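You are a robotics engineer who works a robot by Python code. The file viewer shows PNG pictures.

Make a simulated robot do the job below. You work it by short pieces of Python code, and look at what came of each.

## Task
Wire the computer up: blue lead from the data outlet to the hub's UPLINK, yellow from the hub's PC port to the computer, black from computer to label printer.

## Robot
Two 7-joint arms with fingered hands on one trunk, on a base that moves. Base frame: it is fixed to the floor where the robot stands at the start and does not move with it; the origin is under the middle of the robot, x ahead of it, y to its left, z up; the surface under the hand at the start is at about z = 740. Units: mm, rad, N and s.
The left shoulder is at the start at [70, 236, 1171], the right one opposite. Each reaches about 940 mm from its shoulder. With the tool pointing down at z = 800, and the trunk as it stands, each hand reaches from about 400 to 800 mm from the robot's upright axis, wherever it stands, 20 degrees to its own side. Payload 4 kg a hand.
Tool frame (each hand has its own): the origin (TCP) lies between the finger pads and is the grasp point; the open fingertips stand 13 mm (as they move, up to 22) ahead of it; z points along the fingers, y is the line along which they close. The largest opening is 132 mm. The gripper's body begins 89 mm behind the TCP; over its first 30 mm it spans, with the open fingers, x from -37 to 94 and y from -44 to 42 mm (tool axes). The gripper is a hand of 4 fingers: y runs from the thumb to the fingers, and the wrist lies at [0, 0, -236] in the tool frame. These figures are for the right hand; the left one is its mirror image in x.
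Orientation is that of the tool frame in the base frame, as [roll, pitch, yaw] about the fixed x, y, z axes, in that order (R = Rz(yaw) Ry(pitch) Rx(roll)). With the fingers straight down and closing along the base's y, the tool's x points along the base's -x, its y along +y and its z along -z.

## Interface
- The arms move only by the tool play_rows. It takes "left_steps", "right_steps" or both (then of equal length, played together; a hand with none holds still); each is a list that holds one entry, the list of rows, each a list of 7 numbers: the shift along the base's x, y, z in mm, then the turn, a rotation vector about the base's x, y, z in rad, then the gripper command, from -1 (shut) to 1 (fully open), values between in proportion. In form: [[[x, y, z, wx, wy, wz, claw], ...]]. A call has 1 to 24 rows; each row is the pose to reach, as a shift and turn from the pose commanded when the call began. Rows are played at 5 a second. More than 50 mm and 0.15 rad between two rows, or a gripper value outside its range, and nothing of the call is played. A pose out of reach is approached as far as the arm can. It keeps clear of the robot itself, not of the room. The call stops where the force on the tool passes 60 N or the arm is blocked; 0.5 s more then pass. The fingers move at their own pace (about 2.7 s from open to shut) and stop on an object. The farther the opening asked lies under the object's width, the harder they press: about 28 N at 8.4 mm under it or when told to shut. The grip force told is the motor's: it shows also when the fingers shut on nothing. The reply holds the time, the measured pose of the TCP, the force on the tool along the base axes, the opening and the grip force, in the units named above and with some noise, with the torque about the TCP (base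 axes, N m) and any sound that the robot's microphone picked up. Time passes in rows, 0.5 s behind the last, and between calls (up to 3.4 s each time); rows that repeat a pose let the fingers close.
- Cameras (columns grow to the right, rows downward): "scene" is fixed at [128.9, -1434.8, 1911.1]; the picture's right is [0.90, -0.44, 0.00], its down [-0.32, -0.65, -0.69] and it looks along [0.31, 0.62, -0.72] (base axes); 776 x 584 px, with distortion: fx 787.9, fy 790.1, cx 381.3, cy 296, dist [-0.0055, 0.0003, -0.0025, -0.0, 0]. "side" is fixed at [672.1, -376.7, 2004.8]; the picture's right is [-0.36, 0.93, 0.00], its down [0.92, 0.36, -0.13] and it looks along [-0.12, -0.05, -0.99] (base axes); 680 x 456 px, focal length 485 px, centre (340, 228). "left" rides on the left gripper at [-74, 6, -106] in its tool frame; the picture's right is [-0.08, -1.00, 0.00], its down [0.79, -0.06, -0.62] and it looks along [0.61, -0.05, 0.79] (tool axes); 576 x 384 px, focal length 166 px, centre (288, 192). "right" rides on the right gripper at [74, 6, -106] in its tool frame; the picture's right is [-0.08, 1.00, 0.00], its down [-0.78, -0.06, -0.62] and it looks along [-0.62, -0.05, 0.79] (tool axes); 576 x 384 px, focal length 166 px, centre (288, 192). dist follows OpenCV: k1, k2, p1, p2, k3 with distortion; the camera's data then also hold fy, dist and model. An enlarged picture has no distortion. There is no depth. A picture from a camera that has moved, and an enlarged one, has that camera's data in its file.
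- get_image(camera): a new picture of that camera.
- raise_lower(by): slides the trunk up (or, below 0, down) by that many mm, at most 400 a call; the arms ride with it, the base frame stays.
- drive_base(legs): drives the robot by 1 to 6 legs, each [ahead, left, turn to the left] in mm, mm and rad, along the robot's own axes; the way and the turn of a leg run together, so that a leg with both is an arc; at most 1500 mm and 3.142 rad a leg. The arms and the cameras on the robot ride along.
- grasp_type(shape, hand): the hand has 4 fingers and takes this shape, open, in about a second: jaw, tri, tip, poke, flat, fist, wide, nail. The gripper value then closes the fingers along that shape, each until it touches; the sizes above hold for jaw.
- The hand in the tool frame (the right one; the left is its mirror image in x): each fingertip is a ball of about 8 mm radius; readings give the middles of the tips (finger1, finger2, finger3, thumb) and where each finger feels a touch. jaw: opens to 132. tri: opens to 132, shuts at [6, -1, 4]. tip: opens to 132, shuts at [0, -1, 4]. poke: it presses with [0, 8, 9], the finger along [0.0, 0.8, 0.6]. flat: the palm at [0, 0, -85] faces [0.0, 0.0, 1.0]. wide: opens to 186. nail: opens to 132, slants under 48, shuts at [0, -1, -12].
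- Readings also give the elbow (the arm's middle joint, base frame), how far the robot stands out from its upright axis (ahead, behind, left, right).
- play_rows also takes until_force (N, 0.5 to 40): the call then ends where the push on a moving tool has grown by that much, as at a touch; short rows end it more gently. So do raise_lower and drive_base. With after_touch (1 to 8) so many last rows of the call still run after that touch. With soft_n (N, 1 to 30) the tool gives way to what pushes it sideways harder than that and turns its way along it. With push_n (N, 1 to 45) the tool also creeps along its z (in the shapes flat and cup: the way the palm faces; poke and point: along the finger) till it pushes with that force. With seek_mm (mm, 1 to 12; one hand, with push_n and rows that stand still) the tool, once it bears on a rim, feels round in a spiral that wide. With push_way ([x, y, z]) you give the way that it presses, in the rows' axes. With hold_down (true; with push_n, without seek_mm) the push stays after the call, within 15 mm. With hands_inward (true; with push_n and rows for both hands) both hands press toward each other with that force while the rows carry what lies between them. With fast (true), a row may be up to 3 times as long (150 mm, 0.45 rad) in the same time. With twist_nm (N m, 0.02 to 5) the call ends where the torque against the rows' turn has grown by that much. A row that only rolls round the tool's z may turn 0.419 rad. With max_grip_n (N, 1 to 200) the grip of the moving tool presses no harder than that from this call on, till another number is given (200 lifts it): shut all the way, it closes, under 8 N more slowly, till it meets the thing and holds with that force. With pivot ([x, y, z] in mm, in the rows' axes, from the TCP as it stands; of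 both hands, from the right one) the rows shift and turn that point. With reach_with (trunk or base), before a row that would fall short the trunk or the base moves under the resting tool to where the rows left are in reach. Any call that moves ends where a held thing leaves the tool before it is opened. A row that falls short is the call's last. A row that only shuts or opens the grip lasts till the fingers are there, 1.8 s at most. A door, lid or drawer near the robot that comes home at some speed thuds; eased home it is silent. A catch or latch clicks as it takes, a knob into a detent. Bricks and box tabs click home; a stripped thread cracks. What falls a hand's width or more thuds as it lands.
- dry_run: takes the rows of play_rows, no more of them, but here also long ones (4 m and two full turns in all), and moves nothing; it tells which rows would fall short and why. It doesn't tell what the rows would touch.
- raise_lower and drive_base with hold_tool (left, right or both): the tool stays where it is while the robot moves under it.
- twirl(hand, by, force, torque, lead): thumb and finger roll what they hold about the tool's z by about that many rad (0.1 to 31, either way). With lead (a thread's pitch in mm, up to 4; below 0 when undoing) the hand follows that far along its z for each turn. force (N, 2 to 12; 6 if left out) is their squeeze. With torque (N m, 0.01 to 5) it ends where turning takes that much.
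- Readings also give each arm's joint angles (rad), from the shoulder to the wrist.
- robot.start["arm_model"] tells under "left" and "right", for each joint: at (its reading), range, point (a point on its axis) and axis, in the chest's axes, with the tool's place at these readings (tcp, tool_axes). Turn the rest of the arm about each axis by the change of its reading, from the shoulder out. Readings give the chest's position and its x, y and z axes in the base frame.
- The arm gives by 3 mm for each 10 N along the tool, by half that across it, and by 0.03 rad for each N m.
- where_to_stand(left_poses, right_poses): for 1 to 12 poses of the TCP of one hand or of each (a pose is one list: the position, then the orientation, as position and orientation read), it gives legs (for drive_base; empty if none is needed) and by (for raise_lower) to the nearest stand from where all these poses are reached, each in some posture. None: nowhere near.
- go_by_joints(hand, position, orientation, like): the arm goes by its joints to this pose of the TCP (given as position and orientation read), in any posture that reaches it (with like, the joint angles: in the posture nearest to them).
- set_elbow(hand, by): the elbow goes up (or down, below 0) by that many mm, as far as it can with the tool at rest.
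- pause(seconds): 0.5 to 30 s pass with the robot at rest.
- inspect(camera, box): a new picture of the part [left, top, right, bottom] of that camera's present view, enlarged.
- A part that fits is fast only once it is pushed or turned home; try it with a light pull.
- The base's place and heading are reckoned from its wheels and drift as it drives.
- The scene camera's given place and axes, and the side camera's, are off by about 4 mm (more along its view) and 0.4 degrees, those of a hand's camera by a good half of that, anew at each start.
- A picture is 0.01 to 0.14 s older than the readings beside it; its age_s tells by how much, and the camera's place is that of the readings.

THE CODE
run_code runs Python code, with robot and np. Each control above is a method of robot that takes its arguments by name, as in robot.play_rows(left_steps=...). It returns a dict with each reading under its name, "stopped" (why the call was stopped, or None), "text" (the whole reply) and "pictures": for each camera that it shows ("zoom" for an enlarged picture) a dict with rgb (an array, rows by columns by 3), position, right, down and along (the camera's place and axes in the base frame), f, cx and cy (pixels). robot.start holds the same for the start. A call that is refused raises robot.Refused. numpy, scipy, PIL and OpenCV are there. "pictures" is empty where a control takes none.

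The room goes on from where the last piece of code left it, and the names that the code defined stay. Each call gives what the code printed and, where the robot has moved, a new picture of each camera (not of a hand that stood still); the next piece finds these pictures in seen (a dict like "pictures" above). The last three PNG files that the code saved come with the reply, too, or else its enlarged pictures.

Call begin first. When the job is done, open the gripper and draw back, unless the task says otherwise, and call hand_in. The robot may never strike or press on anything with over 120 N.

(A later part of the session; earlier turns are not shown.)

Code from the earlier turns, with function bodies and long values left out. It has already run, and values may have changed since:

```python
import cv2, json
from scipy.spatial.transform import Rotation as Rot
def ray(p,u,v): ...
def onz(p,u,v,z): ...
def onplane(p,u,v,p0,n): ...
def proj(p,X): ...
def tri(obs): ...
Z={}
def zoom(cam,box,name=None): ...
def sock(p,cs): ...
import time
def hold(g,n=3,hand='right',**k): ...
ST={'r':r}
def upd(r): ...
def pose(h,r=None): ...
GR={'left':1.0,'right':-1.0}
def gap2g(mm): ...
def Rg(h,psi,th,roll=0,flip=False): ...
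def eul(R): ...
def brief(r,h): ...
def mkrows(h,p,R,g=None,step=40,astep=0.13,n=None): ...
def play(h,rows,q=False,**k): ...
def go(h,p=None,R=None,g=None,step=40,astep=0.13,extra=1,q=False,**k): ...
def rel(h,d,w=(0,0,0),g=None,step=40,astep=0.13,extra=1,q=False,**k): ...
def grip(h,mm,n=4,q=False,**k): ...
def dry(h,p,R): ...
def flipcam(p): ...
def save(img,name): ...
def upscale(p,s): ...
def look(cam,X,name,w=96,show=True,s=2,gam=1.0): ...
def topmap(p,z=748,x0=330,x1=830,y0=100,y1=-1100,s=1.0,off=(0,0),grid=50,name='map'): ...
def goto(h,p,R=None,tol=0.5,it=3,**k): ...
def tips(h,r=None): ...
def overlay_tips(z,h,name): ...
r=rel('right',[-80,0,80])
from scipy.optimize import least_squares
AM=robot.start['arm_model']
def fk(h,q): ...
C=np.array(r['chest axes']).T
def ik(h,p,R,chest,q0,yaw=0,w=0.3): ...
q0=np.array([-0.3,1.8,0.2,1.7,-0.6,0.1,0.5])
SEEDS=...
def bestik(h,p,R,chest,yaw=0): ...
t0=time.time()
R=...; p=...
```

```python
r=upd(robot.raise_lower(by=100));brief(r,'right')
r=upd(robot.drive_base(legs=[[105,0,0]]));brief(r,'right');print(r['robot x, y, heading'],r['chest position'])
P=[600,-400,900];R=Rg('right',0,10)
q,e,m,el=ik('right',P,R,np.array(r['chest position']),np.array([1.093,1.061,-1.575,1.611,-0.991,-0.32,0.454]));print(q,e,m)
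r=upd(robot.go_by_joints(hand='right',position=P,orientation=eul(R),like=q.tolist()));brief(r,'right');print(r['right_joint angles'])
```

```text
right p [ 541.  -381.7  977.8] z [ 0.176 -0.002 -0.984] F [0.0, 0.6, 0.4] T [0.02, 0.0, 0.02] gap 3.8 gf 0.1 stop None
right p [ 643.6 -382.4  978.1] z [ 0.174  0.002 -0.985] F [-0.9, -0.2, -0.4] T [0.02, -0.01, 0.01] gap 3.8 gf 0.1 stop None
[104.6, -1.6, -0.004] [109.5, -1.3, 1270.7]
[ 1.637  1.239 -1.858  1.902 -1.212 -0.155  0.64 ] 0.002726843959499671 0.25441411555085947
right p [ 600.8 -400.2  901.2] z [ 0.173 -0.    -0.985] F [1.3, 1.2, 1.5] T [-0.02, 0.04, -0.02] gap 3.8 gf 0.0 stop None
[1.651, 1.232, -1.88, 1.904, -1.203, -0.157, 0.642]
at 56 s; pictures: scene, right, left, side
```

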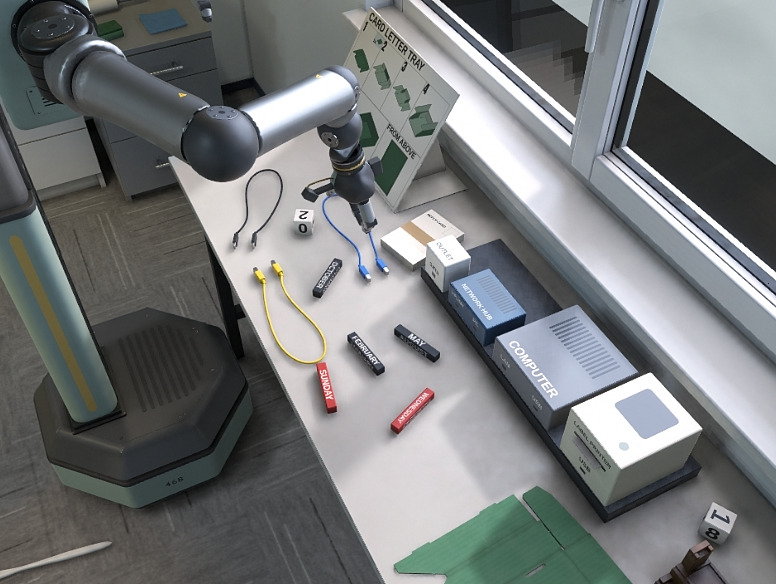

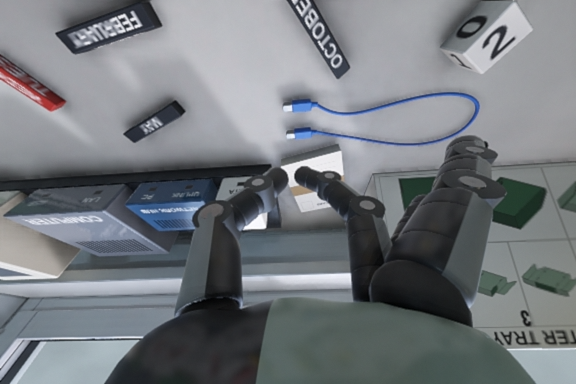

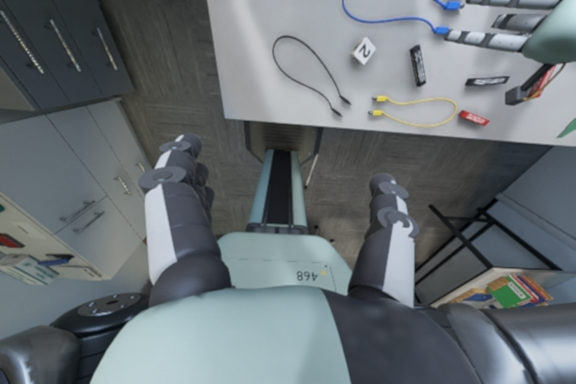

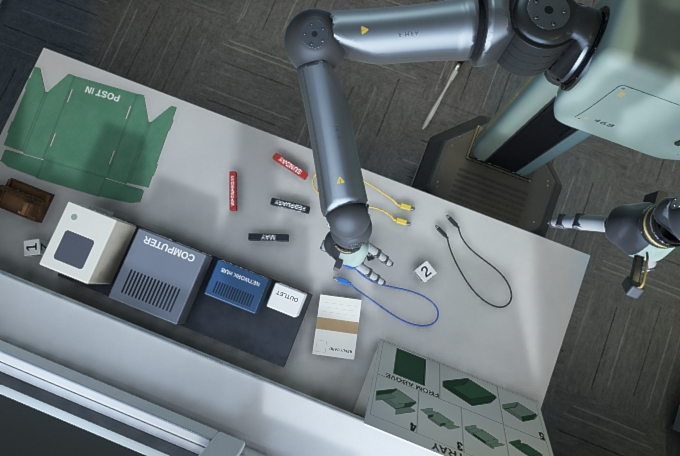

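```python
from scipy.ndimage import gaussian_filter1d, map_coordinates
def rectx(z,X,half=(13,10),s=20):
    ys=X[1]+half[0]-np.arange(int(2*half[0]*s)+1)/s; zs=X[2]+half[1]-np.arange(int(2*half[1]*s)+1)/s
    Y,Zz=np.meshgrid(ys,zs);P=np.stack([np.full_like(Y,X[0]),Y,Zz],-1)-z['position']
    d=P@z['along'];u=z['cx']+z['f']*(P@z['right'])/d-0.5;v=z['cy']+z['f']*(P@z['down'])/d-0.5
    return cv2.remap(z['rgb'],u.astype(np.float32),v.astype(np.float32),cv2.INTER_CUBIC),ys,zs
def findsock(z,X,wh=(12.9,8.8),s=20):
    im,ys,zs=rectx(z,X,half=(15,12),s=s);g=np.log(im.astype(float).mean(2)+25);g=cv2.GaussianBlur(g,(0,0),2.5)
    gx=cv2.Sobel(g,cv2.CV_64F,1,0);gy=cv2.Sobel(g,cv2.CV_64F,0,1)
    w,h=int(wh[0]*s/2),int(wh[1]*s/2)
    ax=cv2.blur(gx,(7,int(1.5*h)));ay=cv2.blur(gy,(int(1.5*w),7))
    E=[-np.roll(ax,w,1),np.roll(ax,-w,1),-np.roll(ay,h,0),np.roll(ay,-h,0)]
    sc=sum(np.sqrt(np.maximum(e,0)) for e in E);sc[:h+8]=0;sc[-h-8:]=0;sc[:,:w+8]=0;sc[:,-w-8:]=0
    v,u=np.unravel_index(sc.argmax(),sc.shape)
    px=gx[v-int(.7*h):v+int(.7*h)].mean(0);py=gy[:,u-int(.7*w):u+int(.7*w)].mean(1)
    def pk(p,c):
        a=max(c-10,1);i=a+int(np.argmax(p[a:min(c+11,len(p)-1)]));den=p[i-1]-2*p[i]+p[i+1]
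        return i+(np.clip(0.5*(p[i-1]-p[i+1])/den,-1,1) if den<0 else 0),p[i]
    (l,a),(r_,b),(t,c),(b_,d)=pk(-px,u-w),pk(px,u+w),pk(-py,v-h),pk(py,v+h)
    C=np.array([X[0],ys[0]-(l+r_)/2/s,zs[0]-(t+b_)/2/s])
    im=im.copy();cv2.rectangle(im,(int(l),int(t)),(int(r_),int(b_)),(255,0,0),1)
    return C,((r_-l)/s,(b_-t)/s),min(a,b,c,d),im
SO={'data':np.array([705,-487.6,788.6]),'uplink':np.array([705,-580.4,787.5]),'pc':np.array([705,-647,787.5])}
OBS=[];ims=[]
views=[([620,-540,850],0,30,0),([620,-530,860],25,30,0),([620,-560,860],-30,30,0),([630,-600,860],0,10,0),([630,-560,880],0,40,20),([630,-520,880],0,35,-20),([640,-480,860],-45,15,0),([630,-620,860],30,20,0)]
grip('right',70,n=6,q=True)
for P,psi,th,ro in views:
    r=go('right',P,Rg('right',psi,th,ro),extra=4,q=True)
    if 'out of reach' in r['text']: print('short')
    row=[]
    for k,X in SO.items():
        z=look('right',X,'tmp',w=90,show=False,s=1)
        C,wh,qual,im=findsock(z,X);print(k,C,np.round(wh,2),round(qual,2))
        OBS.append(dict(k=k,z=z,uv=proj(z,C),wh=wh,q=qual,pose=pose('right')));row.append(cv2.resize(im,None,fx=.3,fy=.3,interpolation=cv2.INTER_AREA))
    ims.append(np.vstack(row))
save(np.hstack(ims),'cal')
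```

```text
data [ 705.    -488.263  789.883] [12.97  8.96] 0.41
uplink [ 705.    -580.47   789.414] [12.77  8.69] 0.86
pc [ 705.    -646.665  789.108] [12.81  8.78] 0.68
data [ 705.    -489.051  789.077] [12.89  8.9 ] 0.49
uplink [ 705.    -581.415  788.797] [12.94  8.78] 0.52
pc [ 705.    -647.886  788.586] [13.    8.93] 0.62
data [ 705.    -486.792  790.091] [12.94  8.88] 0.53
uplink [ 705.    -578.494  789.736] [12.75  8.63] 0.86
pc [ 705.    -644.371  789.49 ] [12.55  8.71] 0.62
data [ 705.    -479.692  789.688] [13.39  8.74] 0.01
uplink [ 705.    -580.201  787.37 ] [13.08  9.  ] 0.38
pc [ 705.    -647.348  787.186] [13.01  8.82] 0.53
data [ 705.    -488.173  789.304] [12.9   8.89] 0.5
uplink [ 705.    -580.339  789.308] [12.86  8.77] 0.61
pc [ 705.    -646.501  789.328] [12.85  8.8 ] 0.86
data [ 705.    -488.616  788.865] [12.95  8.92] 0.49
uplink [ 705.    -580.795  788.366] [12.83  8.73] 0.9
pc [ 705.    -647.074  788.005] [12.84  8.82] 0.73
data [ 705.    -486.25   794.085] [12.65  8.61] 0.48
uplink [ 705.    -576.349  793.767] [12.48  8.45] 0.47
pc [ 705.    -641.171  793.554] [12.32  8.57] 0.17
data [ 705.    -486.731  787.447] [13.14  9.  ] 0.3
uplink [ 705.    -579.797  787.275] [13.12  9.04] 0.38
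pc [ 705.    -646.532  787.126] [12.95  8.82] 0.78
at 77 s; pictures: scene, right, side, v010_cal.png
```

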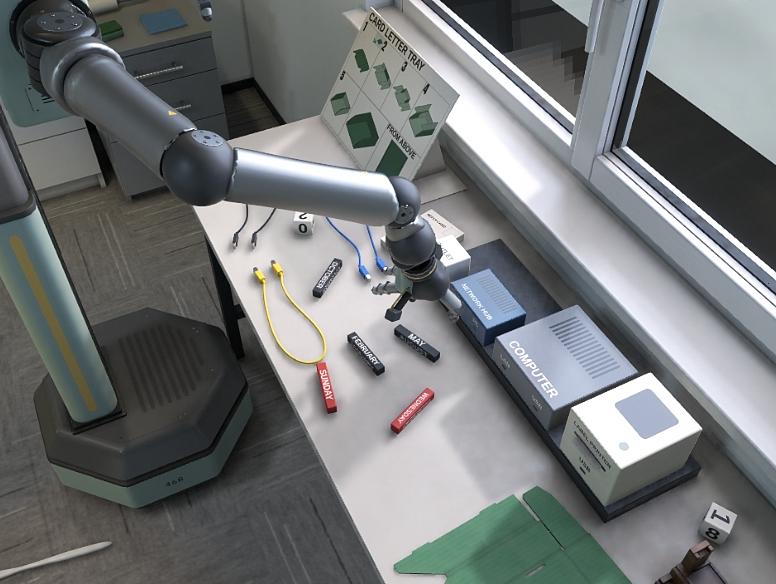

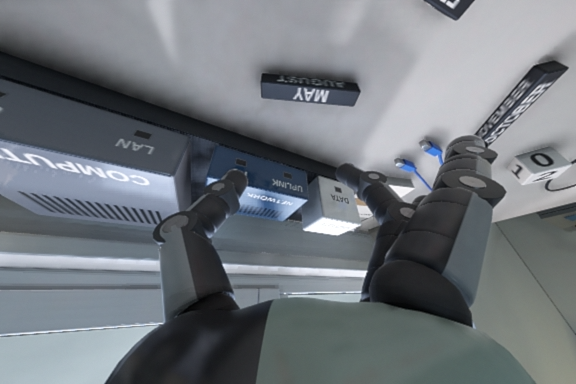

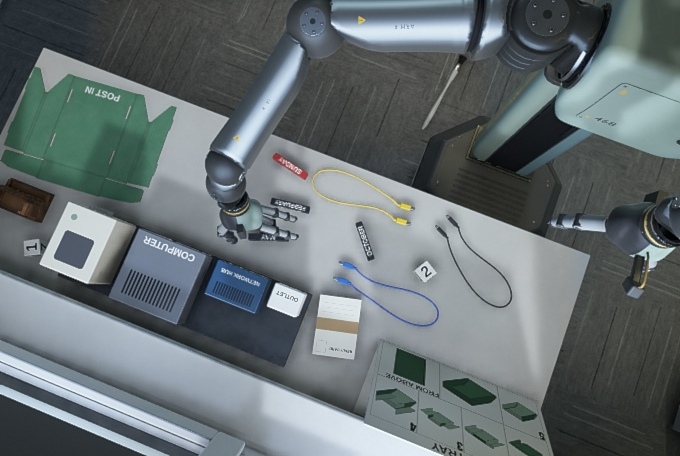

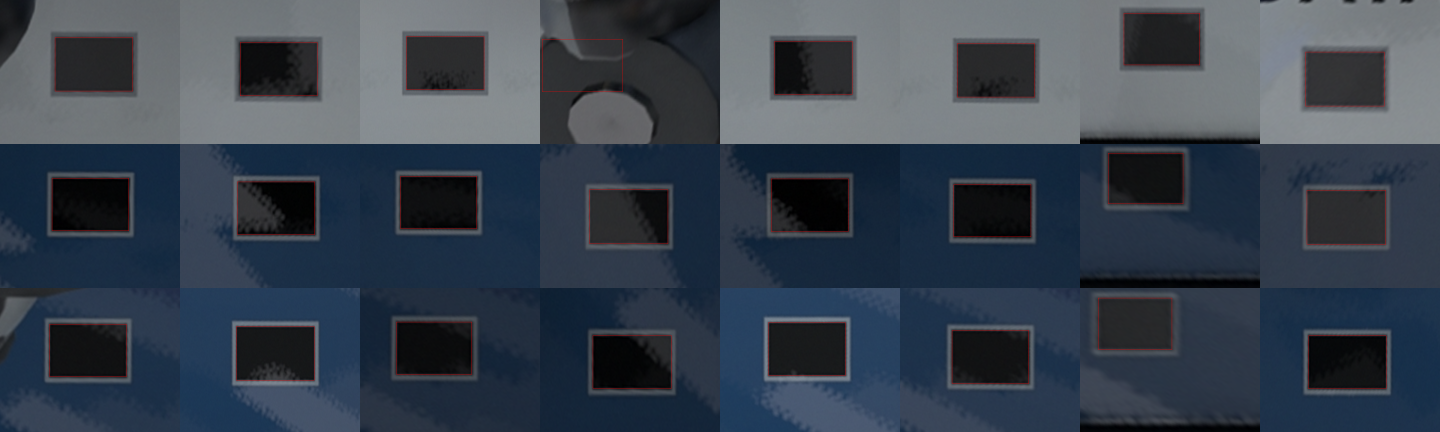

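```python
def corr(z,c):
    q=dict(z);B=np.array([z['right'],z['down'],z['along']]).T
    # axes of the uncorrected camera (sign-normalised by the caller: flipped pictures)
    Rw=Rot.from_rotvec(B@c[3:]).as_matrix()
    q['position']=z['position']+B@c[:3]
    for k in('right','down','along'): q[k]=Rw@z[k]
    return q
good=[o for o in OBS if o['q']>0.1];keys=list(SO)
def res(x):
    c=x[:6];out=[]
    for o in good:
        X=x[6+3*keys.index(o['k']):][:3];z=corr(o['z'],c);oo,d=ray(z,*o['uv'])
        e=(X-oo)-d*((X-oo)@d);out+=list(e)
    return np.r_[out,c[:3]/2*0.4,c[3:]/0.004*0.4]
s=least_squares(res,np.r_[np.zeros(6),np.concatenate([SO[k] for k in keys])],x_scale=np.r_[1,1,1,.003,.003,.003,np.ones(9)])
print(s.x[:3],np.degrees(s.x[3:6]),s.x[6:].reshape(3,3));print(s.fun[:-6].reshape(-1,3).round(2))
```

```text
[ 1.837 -1.735  2.634] [-0.122  0.393  0.335] [[ 706.974 -491.723  790.371]
 [ 705.754 -583.389  789.956]
 [ 704.992 -649.032  789.753]]
[[-0.19  0.16 -0.28]
 [-0.11  0.15 -0.25]
 [-0.03  0.08 -0.12]
 [-0.04  0.16  0.04]
 [-0.12 -0.05 -0.18]
 [-0.14 -0.06 -0.18]
 [ 0.05 -0.58  0.03]
 [-0.13 -0.49  0.13]
 [-0.13 -0.4   0.28]
 [ 0.74  0.66  0.82]
 [ 0.84  1.01  0.54]
 [ 0.42 -0.03  0.66]
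 [ 0.23 -0.12  0.38]
 [ 0.11 -0.22  0.31]
 [-0.37 -0.27 -0.57]
 [-0.4  -0.26 -0.42]
 [-0.31 -0.22 -0.21]
 [-0.23  0.45 -0.44]
 [-0.39  0.24 -0.61]
 [-0.4   0.2  -0.65]
 [ 0.37  0.11  0.56]
 [ 0.18 -0.14  0.13]
 [ 0.06 -0.38  0.03]]
at 77 s; pictures: none, as the robot has not moved
```

```python
C1=Z['c1'];T1=tips('right',C1['st'])
def res2(x):
    z=corr(C1,x[:6]);out=[]
    for t,uv in [(T1[1],(424,263)),(T1[3],(679,240))]:
        oo,d=ray(z,*uv);out+=list(2*((t-oo)-d*((t-oo)@d)))
    return np.r_[res(x),out]
s=least_squares(res2,s.x,x_scale=np.r_[1,1,1,.003,.003,.003,np.ones(9)])
print(s.x[:3],np.degrees(s.x[3:6]),s.x[6:].reshape(3,3),np.sqrt(np.mean(s.fun**2)),s.fun[-6:])
CAL={'right':s.x[:6].copy(),'left':np.zeros(6)}
for i,k in enumerate(keys): SO[k]=s.x[6+3*i:9+3*i].copy()
def look(cam,X,name,w=96,show=True,s=2,gam=1.0):
    p=robot.get_image(camera=cam)['pictures'][cam]
    H,W=p['rgb'].shape[:2];u,v=proj(p,X);hh=w*H/W
    u=np.clip(u,w/2,W-w/2);v=np.clip(v,hh/2,H-hh/2)
    z=zoom(cam,[u-w/2,v-hh/2,u+w/2,v+hh/2])
    if cam in('left','right'): z=corr(flipcam(z),CAL[cam])
    if s!=1: z=upscale(z,s)
    z['st']=ST['r'];Z[name]=z
    if show: save(255*(z['rgb']/255.)**gam,name)
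    return z
go('right',[620,-400,850],Rg('right',0,10),g=gap2g(4),extra=4)
r=goto('right',[622,-382,790],Rg('right',0,10));print(r['right_joint angles'])
z=look('right',[612,-382,755],'d1',w=120,show=False);overlay_tips(z,'right','d1')
```

```text
[ 0.252 -1.403  2.595] [-0.07   0.683  0.234] [[ 707.139 -491.405  790.112]
 [ 705.7   -583.061  789.893]
 [ 704.798 -648.781  789.84 ]] 0.39088998087684645 [-0.374  0.623 -0.315  0.286 -0.245  0.312]
right p [ 619.1 -400.7  851.3] z [ 0.175  0.004 -0.985] F [0.26, 0.35, -0.16] T [0.01, 0.02, -0.01] gap 6.6 gf 5.6 stop None
right p [ 620.6 -382.   788.9] z [ 0.177 -0.007 -0.984] F [0.15, -0.06, -0.21] T [-0.02, 0.0, 0.05] gap 3.4 gf 0.0 stop None
[1.264, 1.077, -1.747, 1.677, -0.986, -0.29, 0.534]
at 83 s; pictures: scene, right, side, v011_d1.png
```

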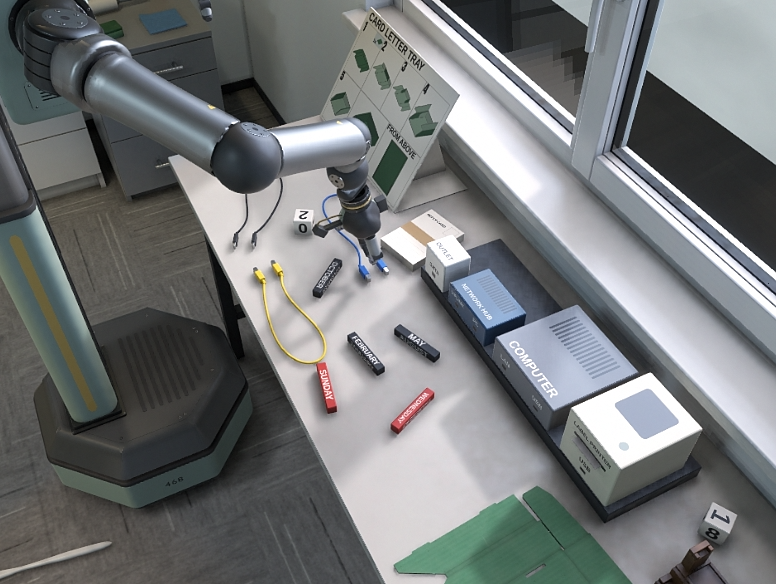

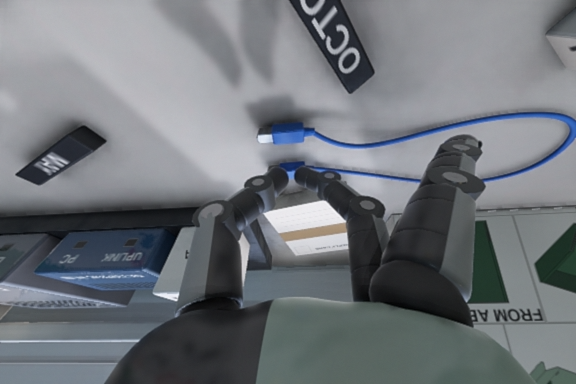

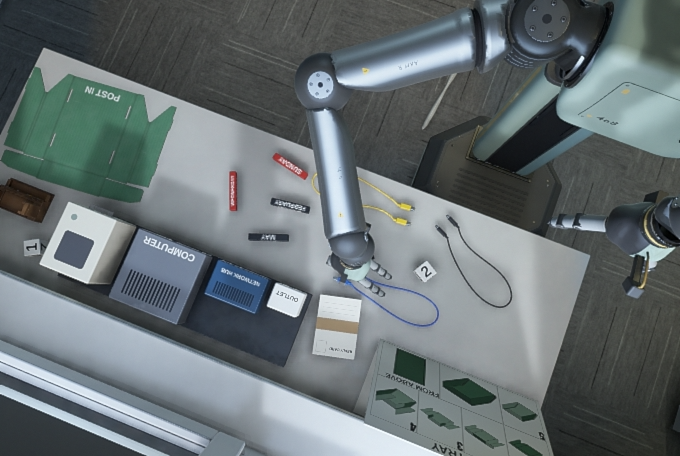

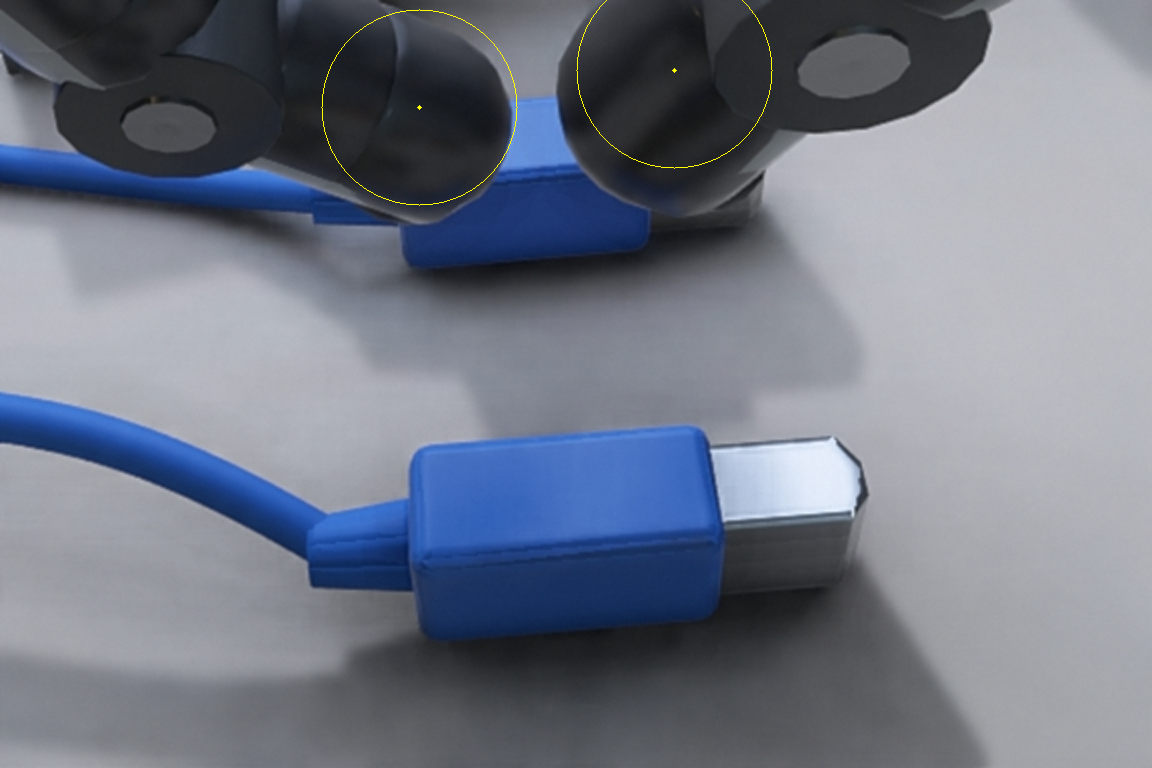

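```python
r=go('right',[623,-381,758.5],Rg('right',0,10),step=8,until_force=4)
r=rel('right',[5,0,0],step=2,until_force=4)
look('right',[635,-380,755],'d2',w=120);
r=rel('right',[6,0,2],step=2,until_force=4)
look('right',[635,-380,755],'d3',w=120);
```

```text
right p [ 622.8 -378.3  759.2] z [ 0.177  0.002 -0.984] F [-0.4, 0.9, 0.2] T [-0.02, 0.0, -0.03] gap 3.4 gf 0.0 stop None
right p [ 628.  -379.9  757.9] z [ 0.177  0.002 -0.984] F [0.4, -0.3, 1.0] T [0.0, 0.01, 0.01] gap 3.4 gf 0.1 stop None
right p [ 635.2 -380.2  759.6] z [ 0.177  0.002 -0.984] F [0.2, 0.7, -0.4] T [0.02, -0.01, -0.02] gap 3.1 gf 0.0 stop None
at 87 s; pictures: scene, right, side, v012_d2.png, v013_d3.png
```

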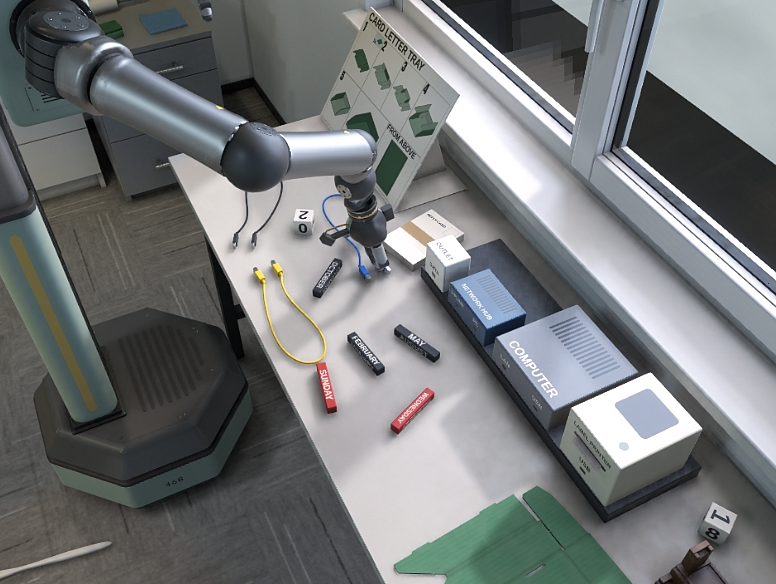

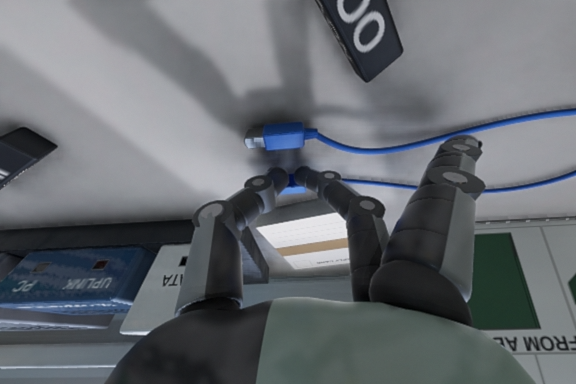

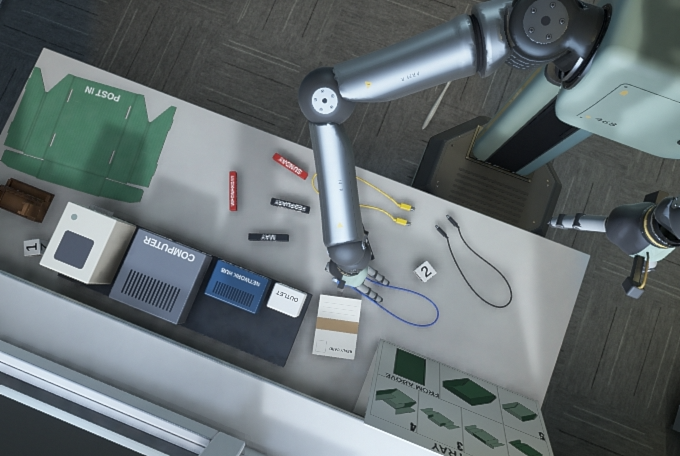

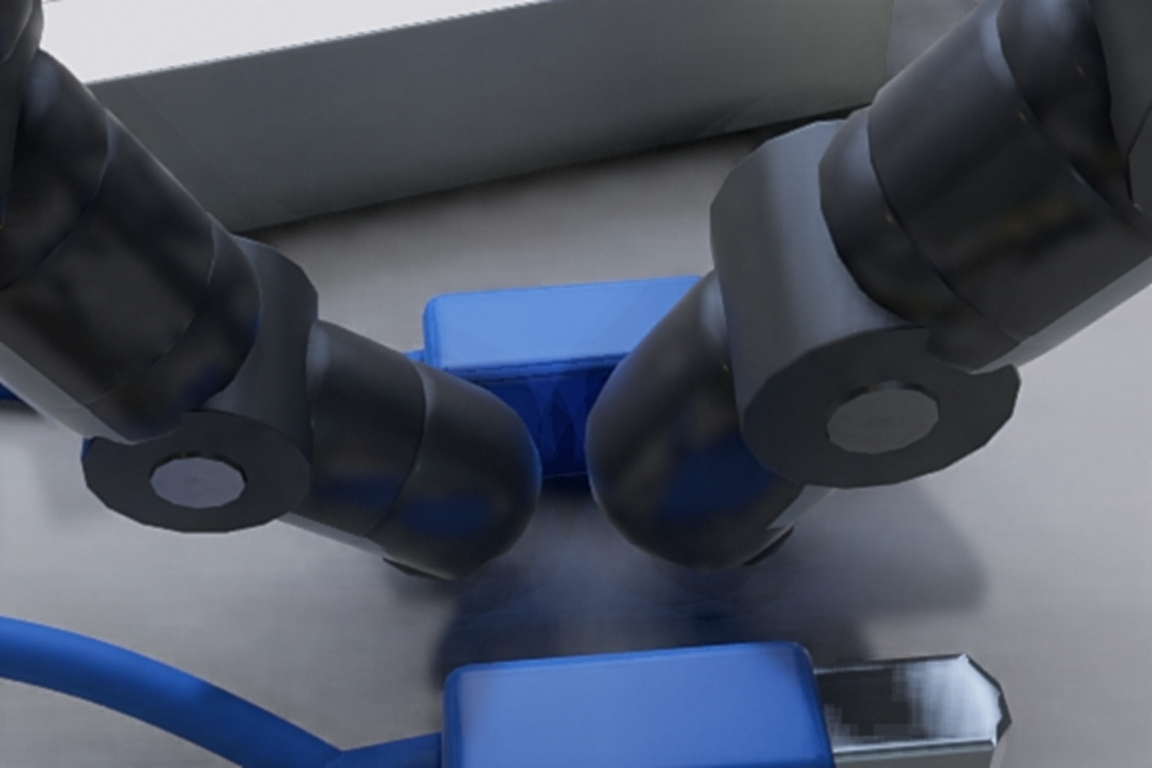

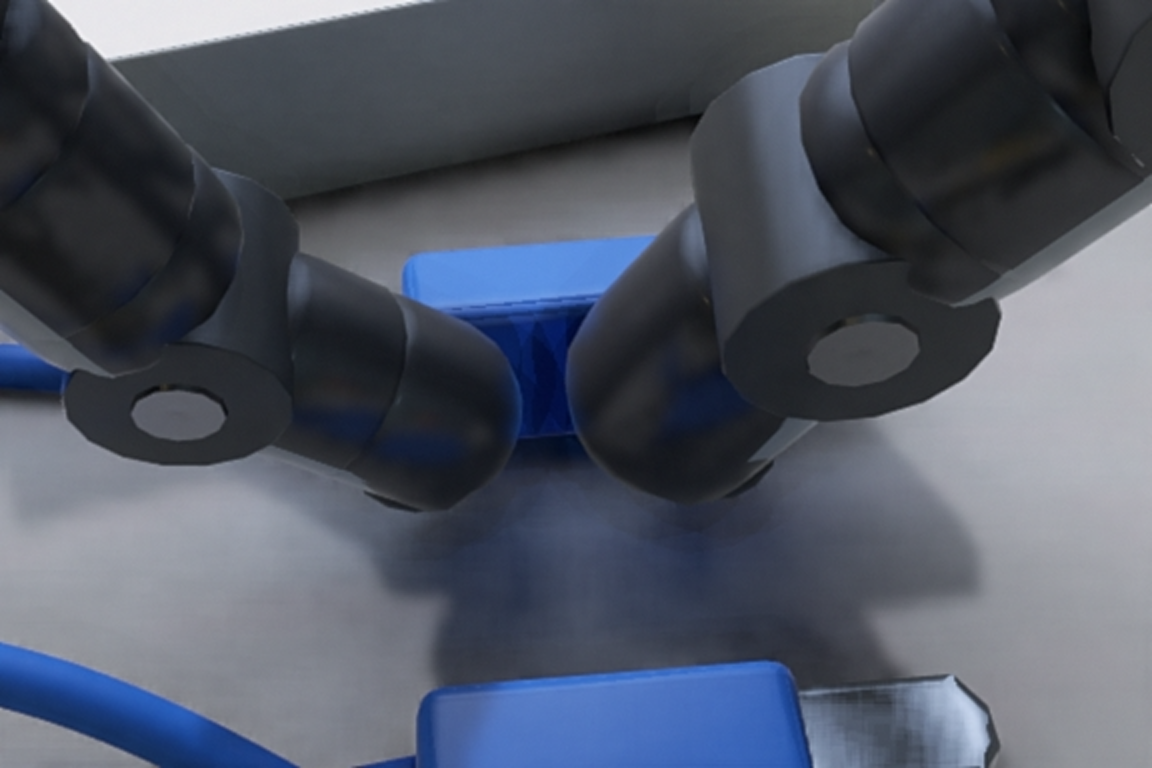

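```python
r=rel('right',[7,0,2.5],step=2,until_force=4)
look('right',[645,-380,755],'d4',w=120);look('scene',[645,-380,765],'d5',w=100,s=1);
```

```text
right p [ 640.5 -380.1  762.1] z [ 0.177  0.004 -0.984] F [0.1, 0.5, -0.3] T [-0.02, 0.0, 0.0] gap 3.1 gf 0.1 stop None
at 88 s; pictures: scene, right, side, v014_d4.png, v015_d5.png
```

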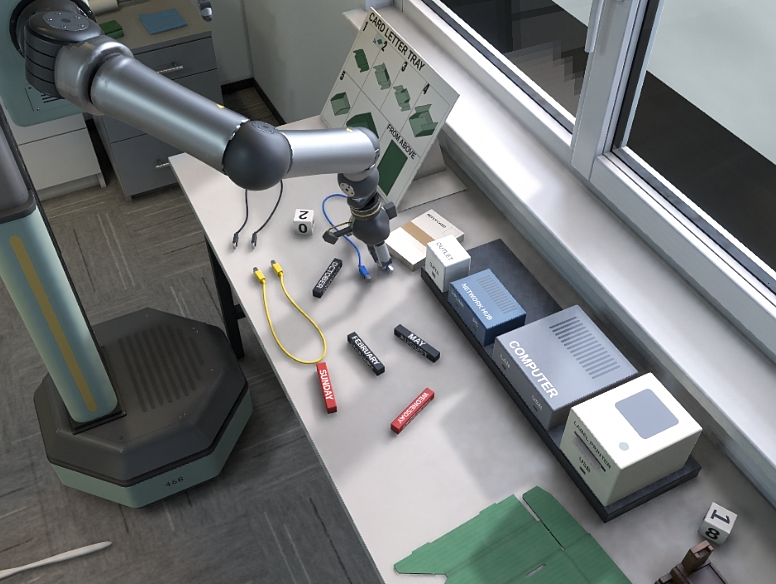

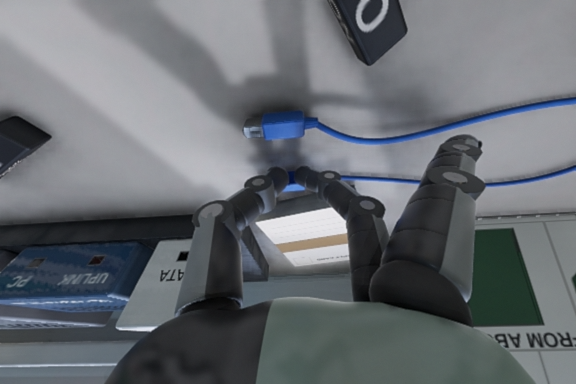

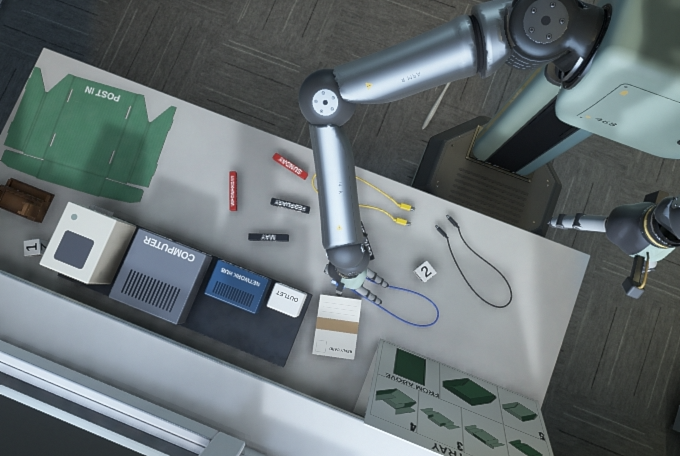

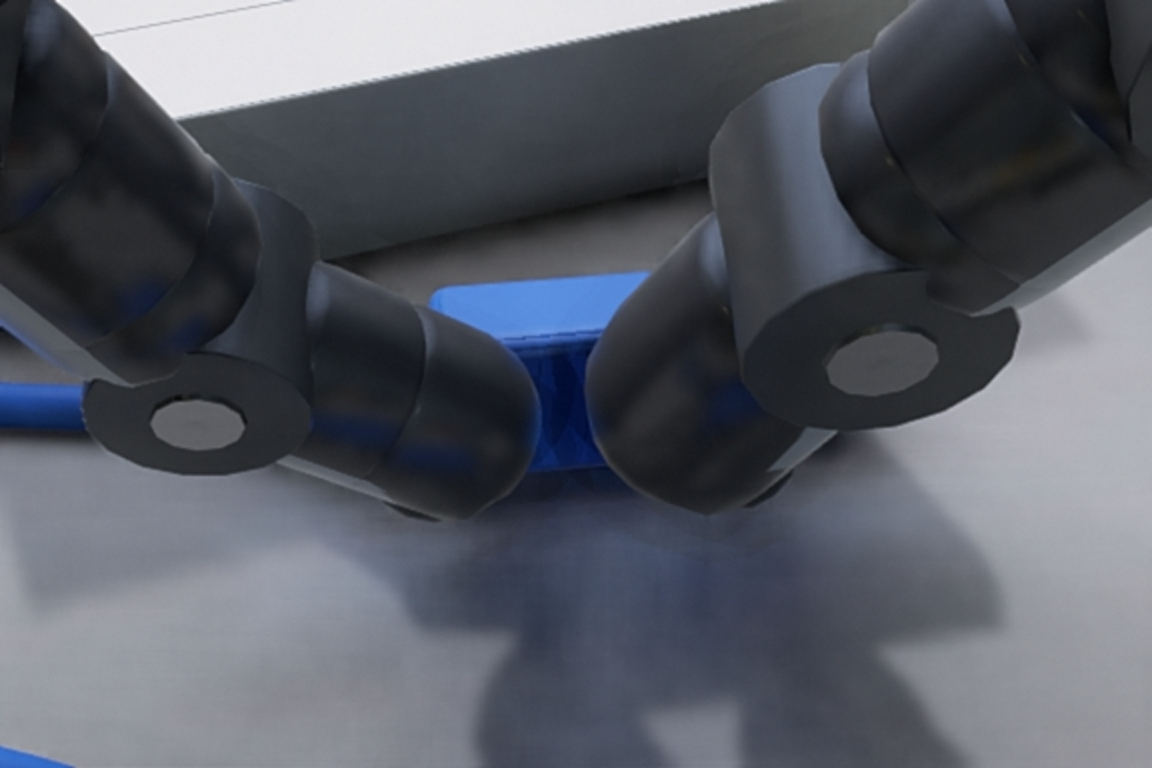

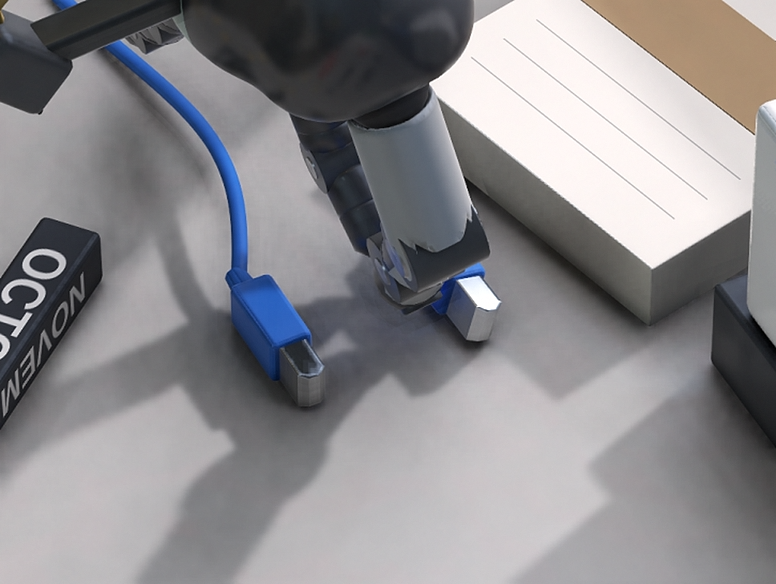

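```python
r=rel('right',[0,0,14],step=5)
z=look('right',[645,-380,755],'d6',w=120);look('scene',[645,-380,765],'d7',w=100,s=1);
```

```text
right p [ 640.6 -379.8  774.9] z [ 0.177  0.002 -0.984] F [-1.1, -0.4, 0.4] T [0.0, -0.03, 0.0] gap 3.1 gf 0.1 stop None
at 89 s; pictures: scene, right, side, v016_d6.png, v017_d7.png
```

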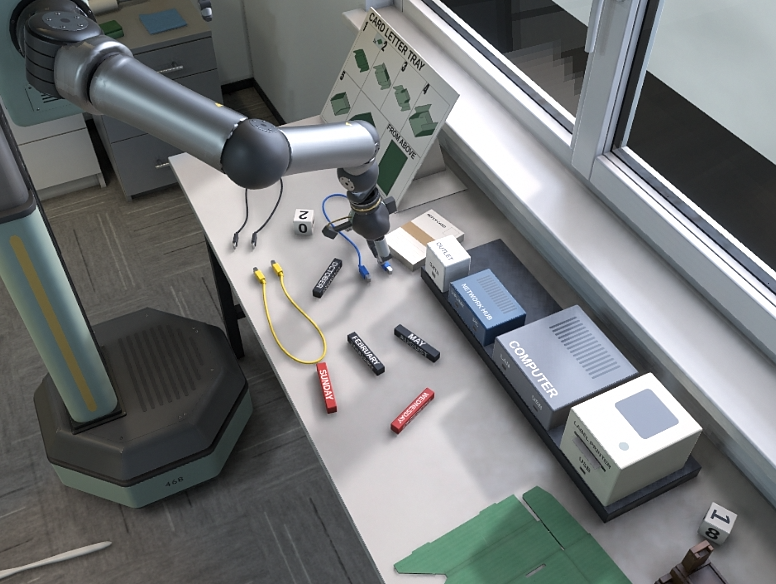

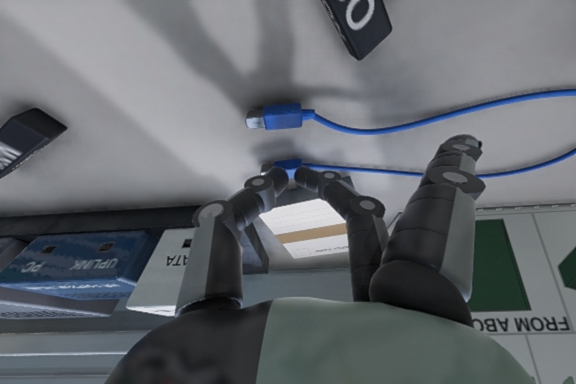

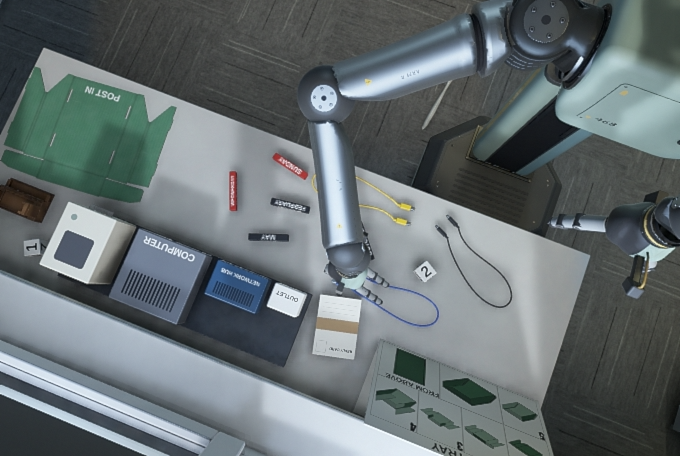

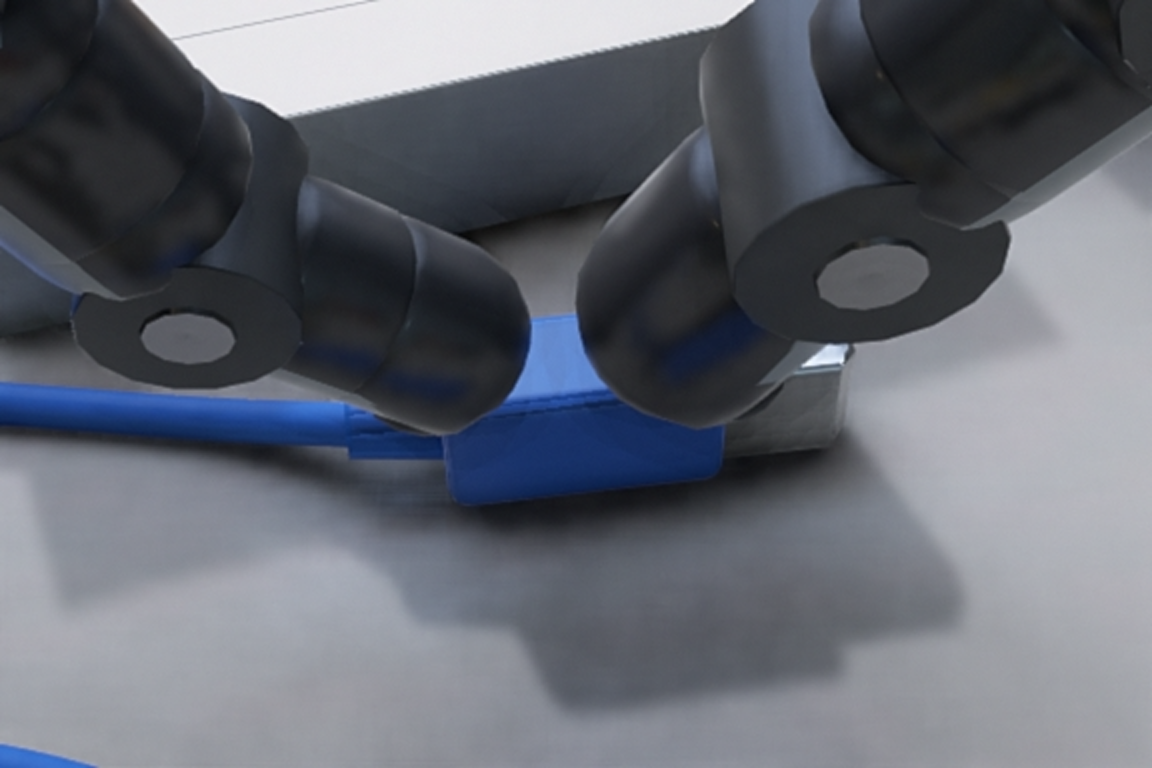

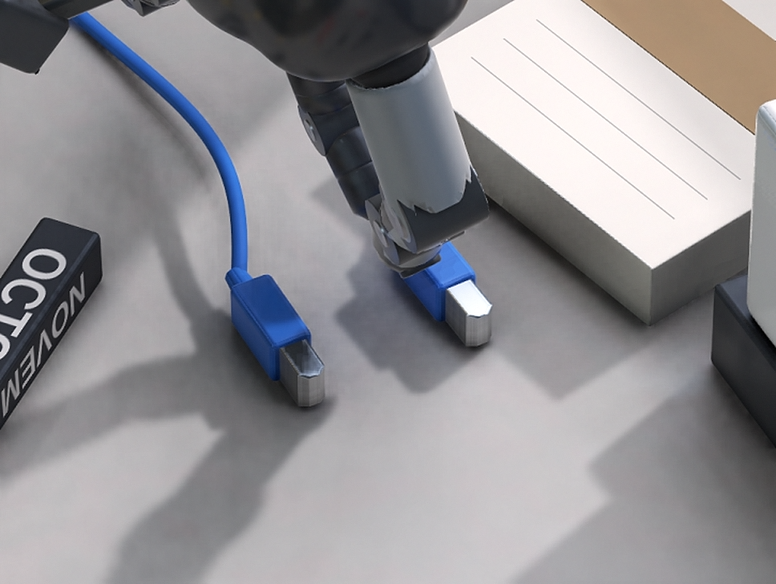

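```python
z=Z['d6'];a,b=onz(z,455,505,741.5),onz(z,718,478,741.5);print(a,b, onz(z,505,410,755.5),onz(z,610,400,755.5))
xc=(a[0]+b[0])/2+5.5;yc=(a[1]+b[1])/2
r=goto('right',[xc+1.5,yc+0.5,776],Rg('right',0,10))
r=rel('right',[0,0,-14],step=1,until_force=2)
print(r['text'])
look('scene',[645,-380,765],'d8',w=100,s=1);
```

```text
[ 644.62  -369.886  741.5  ] [ 645.282 -395.292  741.5  ] [ 644.039 -375.283  755.5  ] [ 644.249 -384.74   755.5  ]
right p [ 650.3 -382.6  774.8] z [ 0.17  -0.002 -0.985] F [0.41, 0.02, 0.14] T [0.02, 0.02, -0.02] gap 3.1 gf 0.1 stop None
right p [ 651.2 -381.3  769.4] z [ 0.17  -0.002 -0.985] F [0.6, 0.5, 1.2] T [-0.01, -0.01, 0.0] gap 4.2 gf 0.1 stop stopped in row 7 (right hand): the force on the tool changed by as much as was asked; the commanded pose now lies on the row's line, as far along as the tool got
   > stopped in row 7 (right hand): the force on the tool changed by as much as was asked; the commanded pose now lies on the row's line, as far along as the tool got
clock: 94.0
left_position: [441.2, -14.2, 1217.1]
left_orientation: [3.139, -0.001, 3.139]
left_wrist_force: [-0.3, 0.2, -0.5]
left_ft_torque: [-0.02, 0.01, 0.02]
left_finger_gap: 131.7
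left_grasp_force: 0.1
left_shape: jaw
left_fingertips: [[-22.6, 74.1, 4.8], [-0.7, 73.2, 5.0], [23.2, 74.5, 4.9], [-1.1, -76.1, 3.9]]
left_joint angles: [2.311, 0.229, -1.473, 2.026, -1.45, 0.759, -1.258]
left_elbow: [427.3, 281.3, 1514.0]
right_position: [651.2, -381.3, 769.4]
right_orientation: [-3.14, 0.171, 3.14]
right_wrist_force: [0.6, 0.5, 1.2]
right_ft_torque: [-0.01, -0.01, 0.0]
right_finger_gap: 4.2
right_grasp_force: 0.1
right_shape: tip
right_fingertips: [[23.0, 101.1, -11.3], [-0.2, 10.1, 5.1], [-23.7, 99.7, -10.4], [-0.3, -11.7, 2.9]]
right_touch: [-, -, -, [6.8, -13.1, 14.9]]
right_joint angles: [1.278, 0.983, -1.78, 1.525, -0.956, -0.23, 0.497]
right_elbow: [380.4, -509.5, 1212.2]
right joints allow a turn about the tool's z of: [2.618, -3.665]
trunk travel left (down, up): [-759.0, 181.0]
robot x, y, heading: [104.3, -1.6, -0.004]
stands out: [579.0, 288.0, 346.0, 583.0]
chest position: [109.4, -0.8, 1278.3]
chest axes: [[1.0, -0.0025, -0.0031], [0.0026, 1.0, 0.0014], [0.0031, -0.0014, 1.0]]
stopped in row 7 (right hand): the force on the tool changed by as much as was asked; the commanded pose now lies on the row's line, as far along as the tool got
at 94 s; pictures: scene, right, side, v018_d8.png
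```

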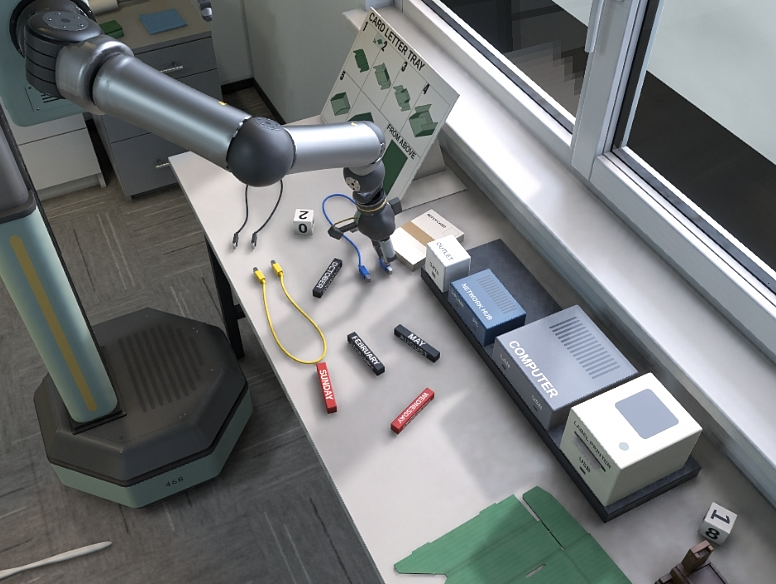

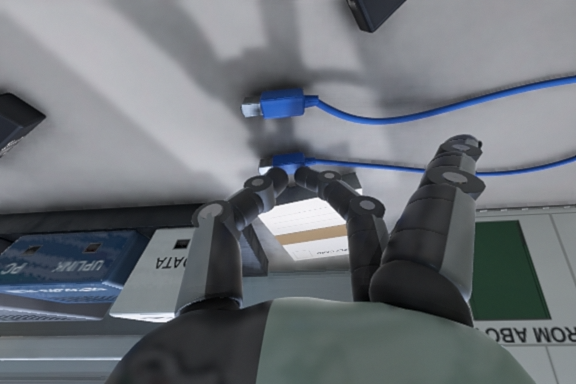

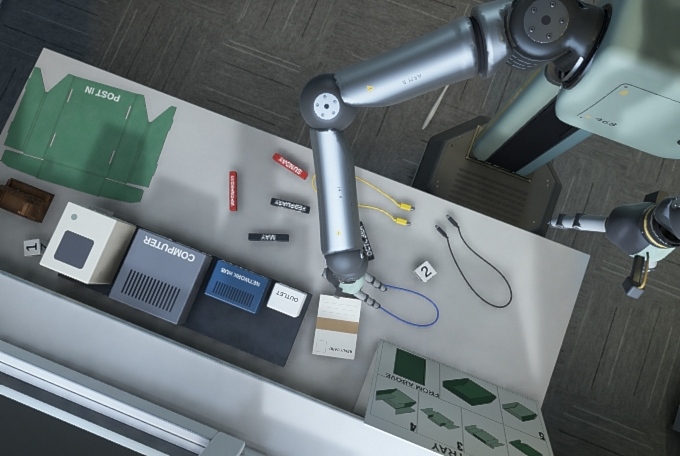

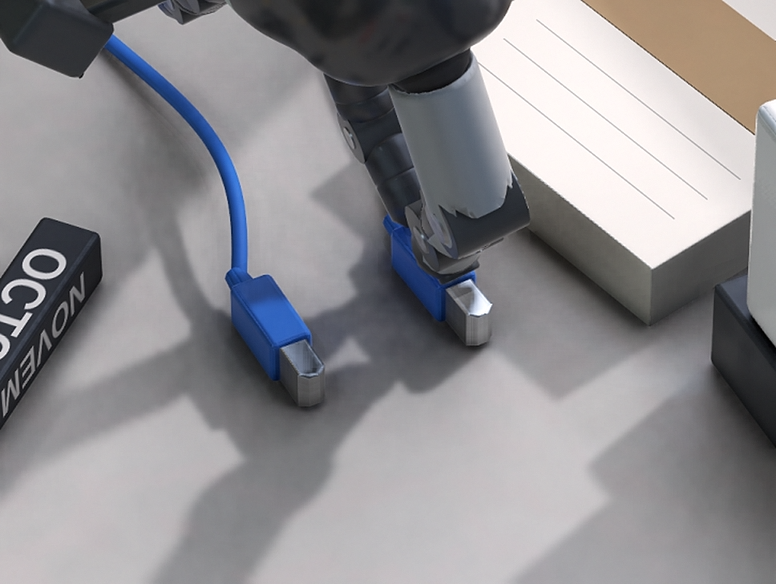

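```python
g=GR['right']
r=play('right',[[i*0.7,0,0,0,0,0,g] for i in range(1,17)],push_n=2,push_way=[0,0,-1]);print(r.get('right_touch'))
look('scene',[655,-380,765],'d9',w=100,s=1);look('right',[660,-380,755],'d10',w=120,s=1)
```

```text
right p [ 662.3 -382.3  770.6] z [ 0.17  -0.004 -0.985] F [0.5, 0.5, 2.7] T [-0.03, 0.03, 0.01] gap 3.2 gf 0.0 stop None
[None, None, None, [6.3, -14.0, 15.8]]
at 98 s; pictures: scene, right, side, v019_d9.png, v020_d10.png
```

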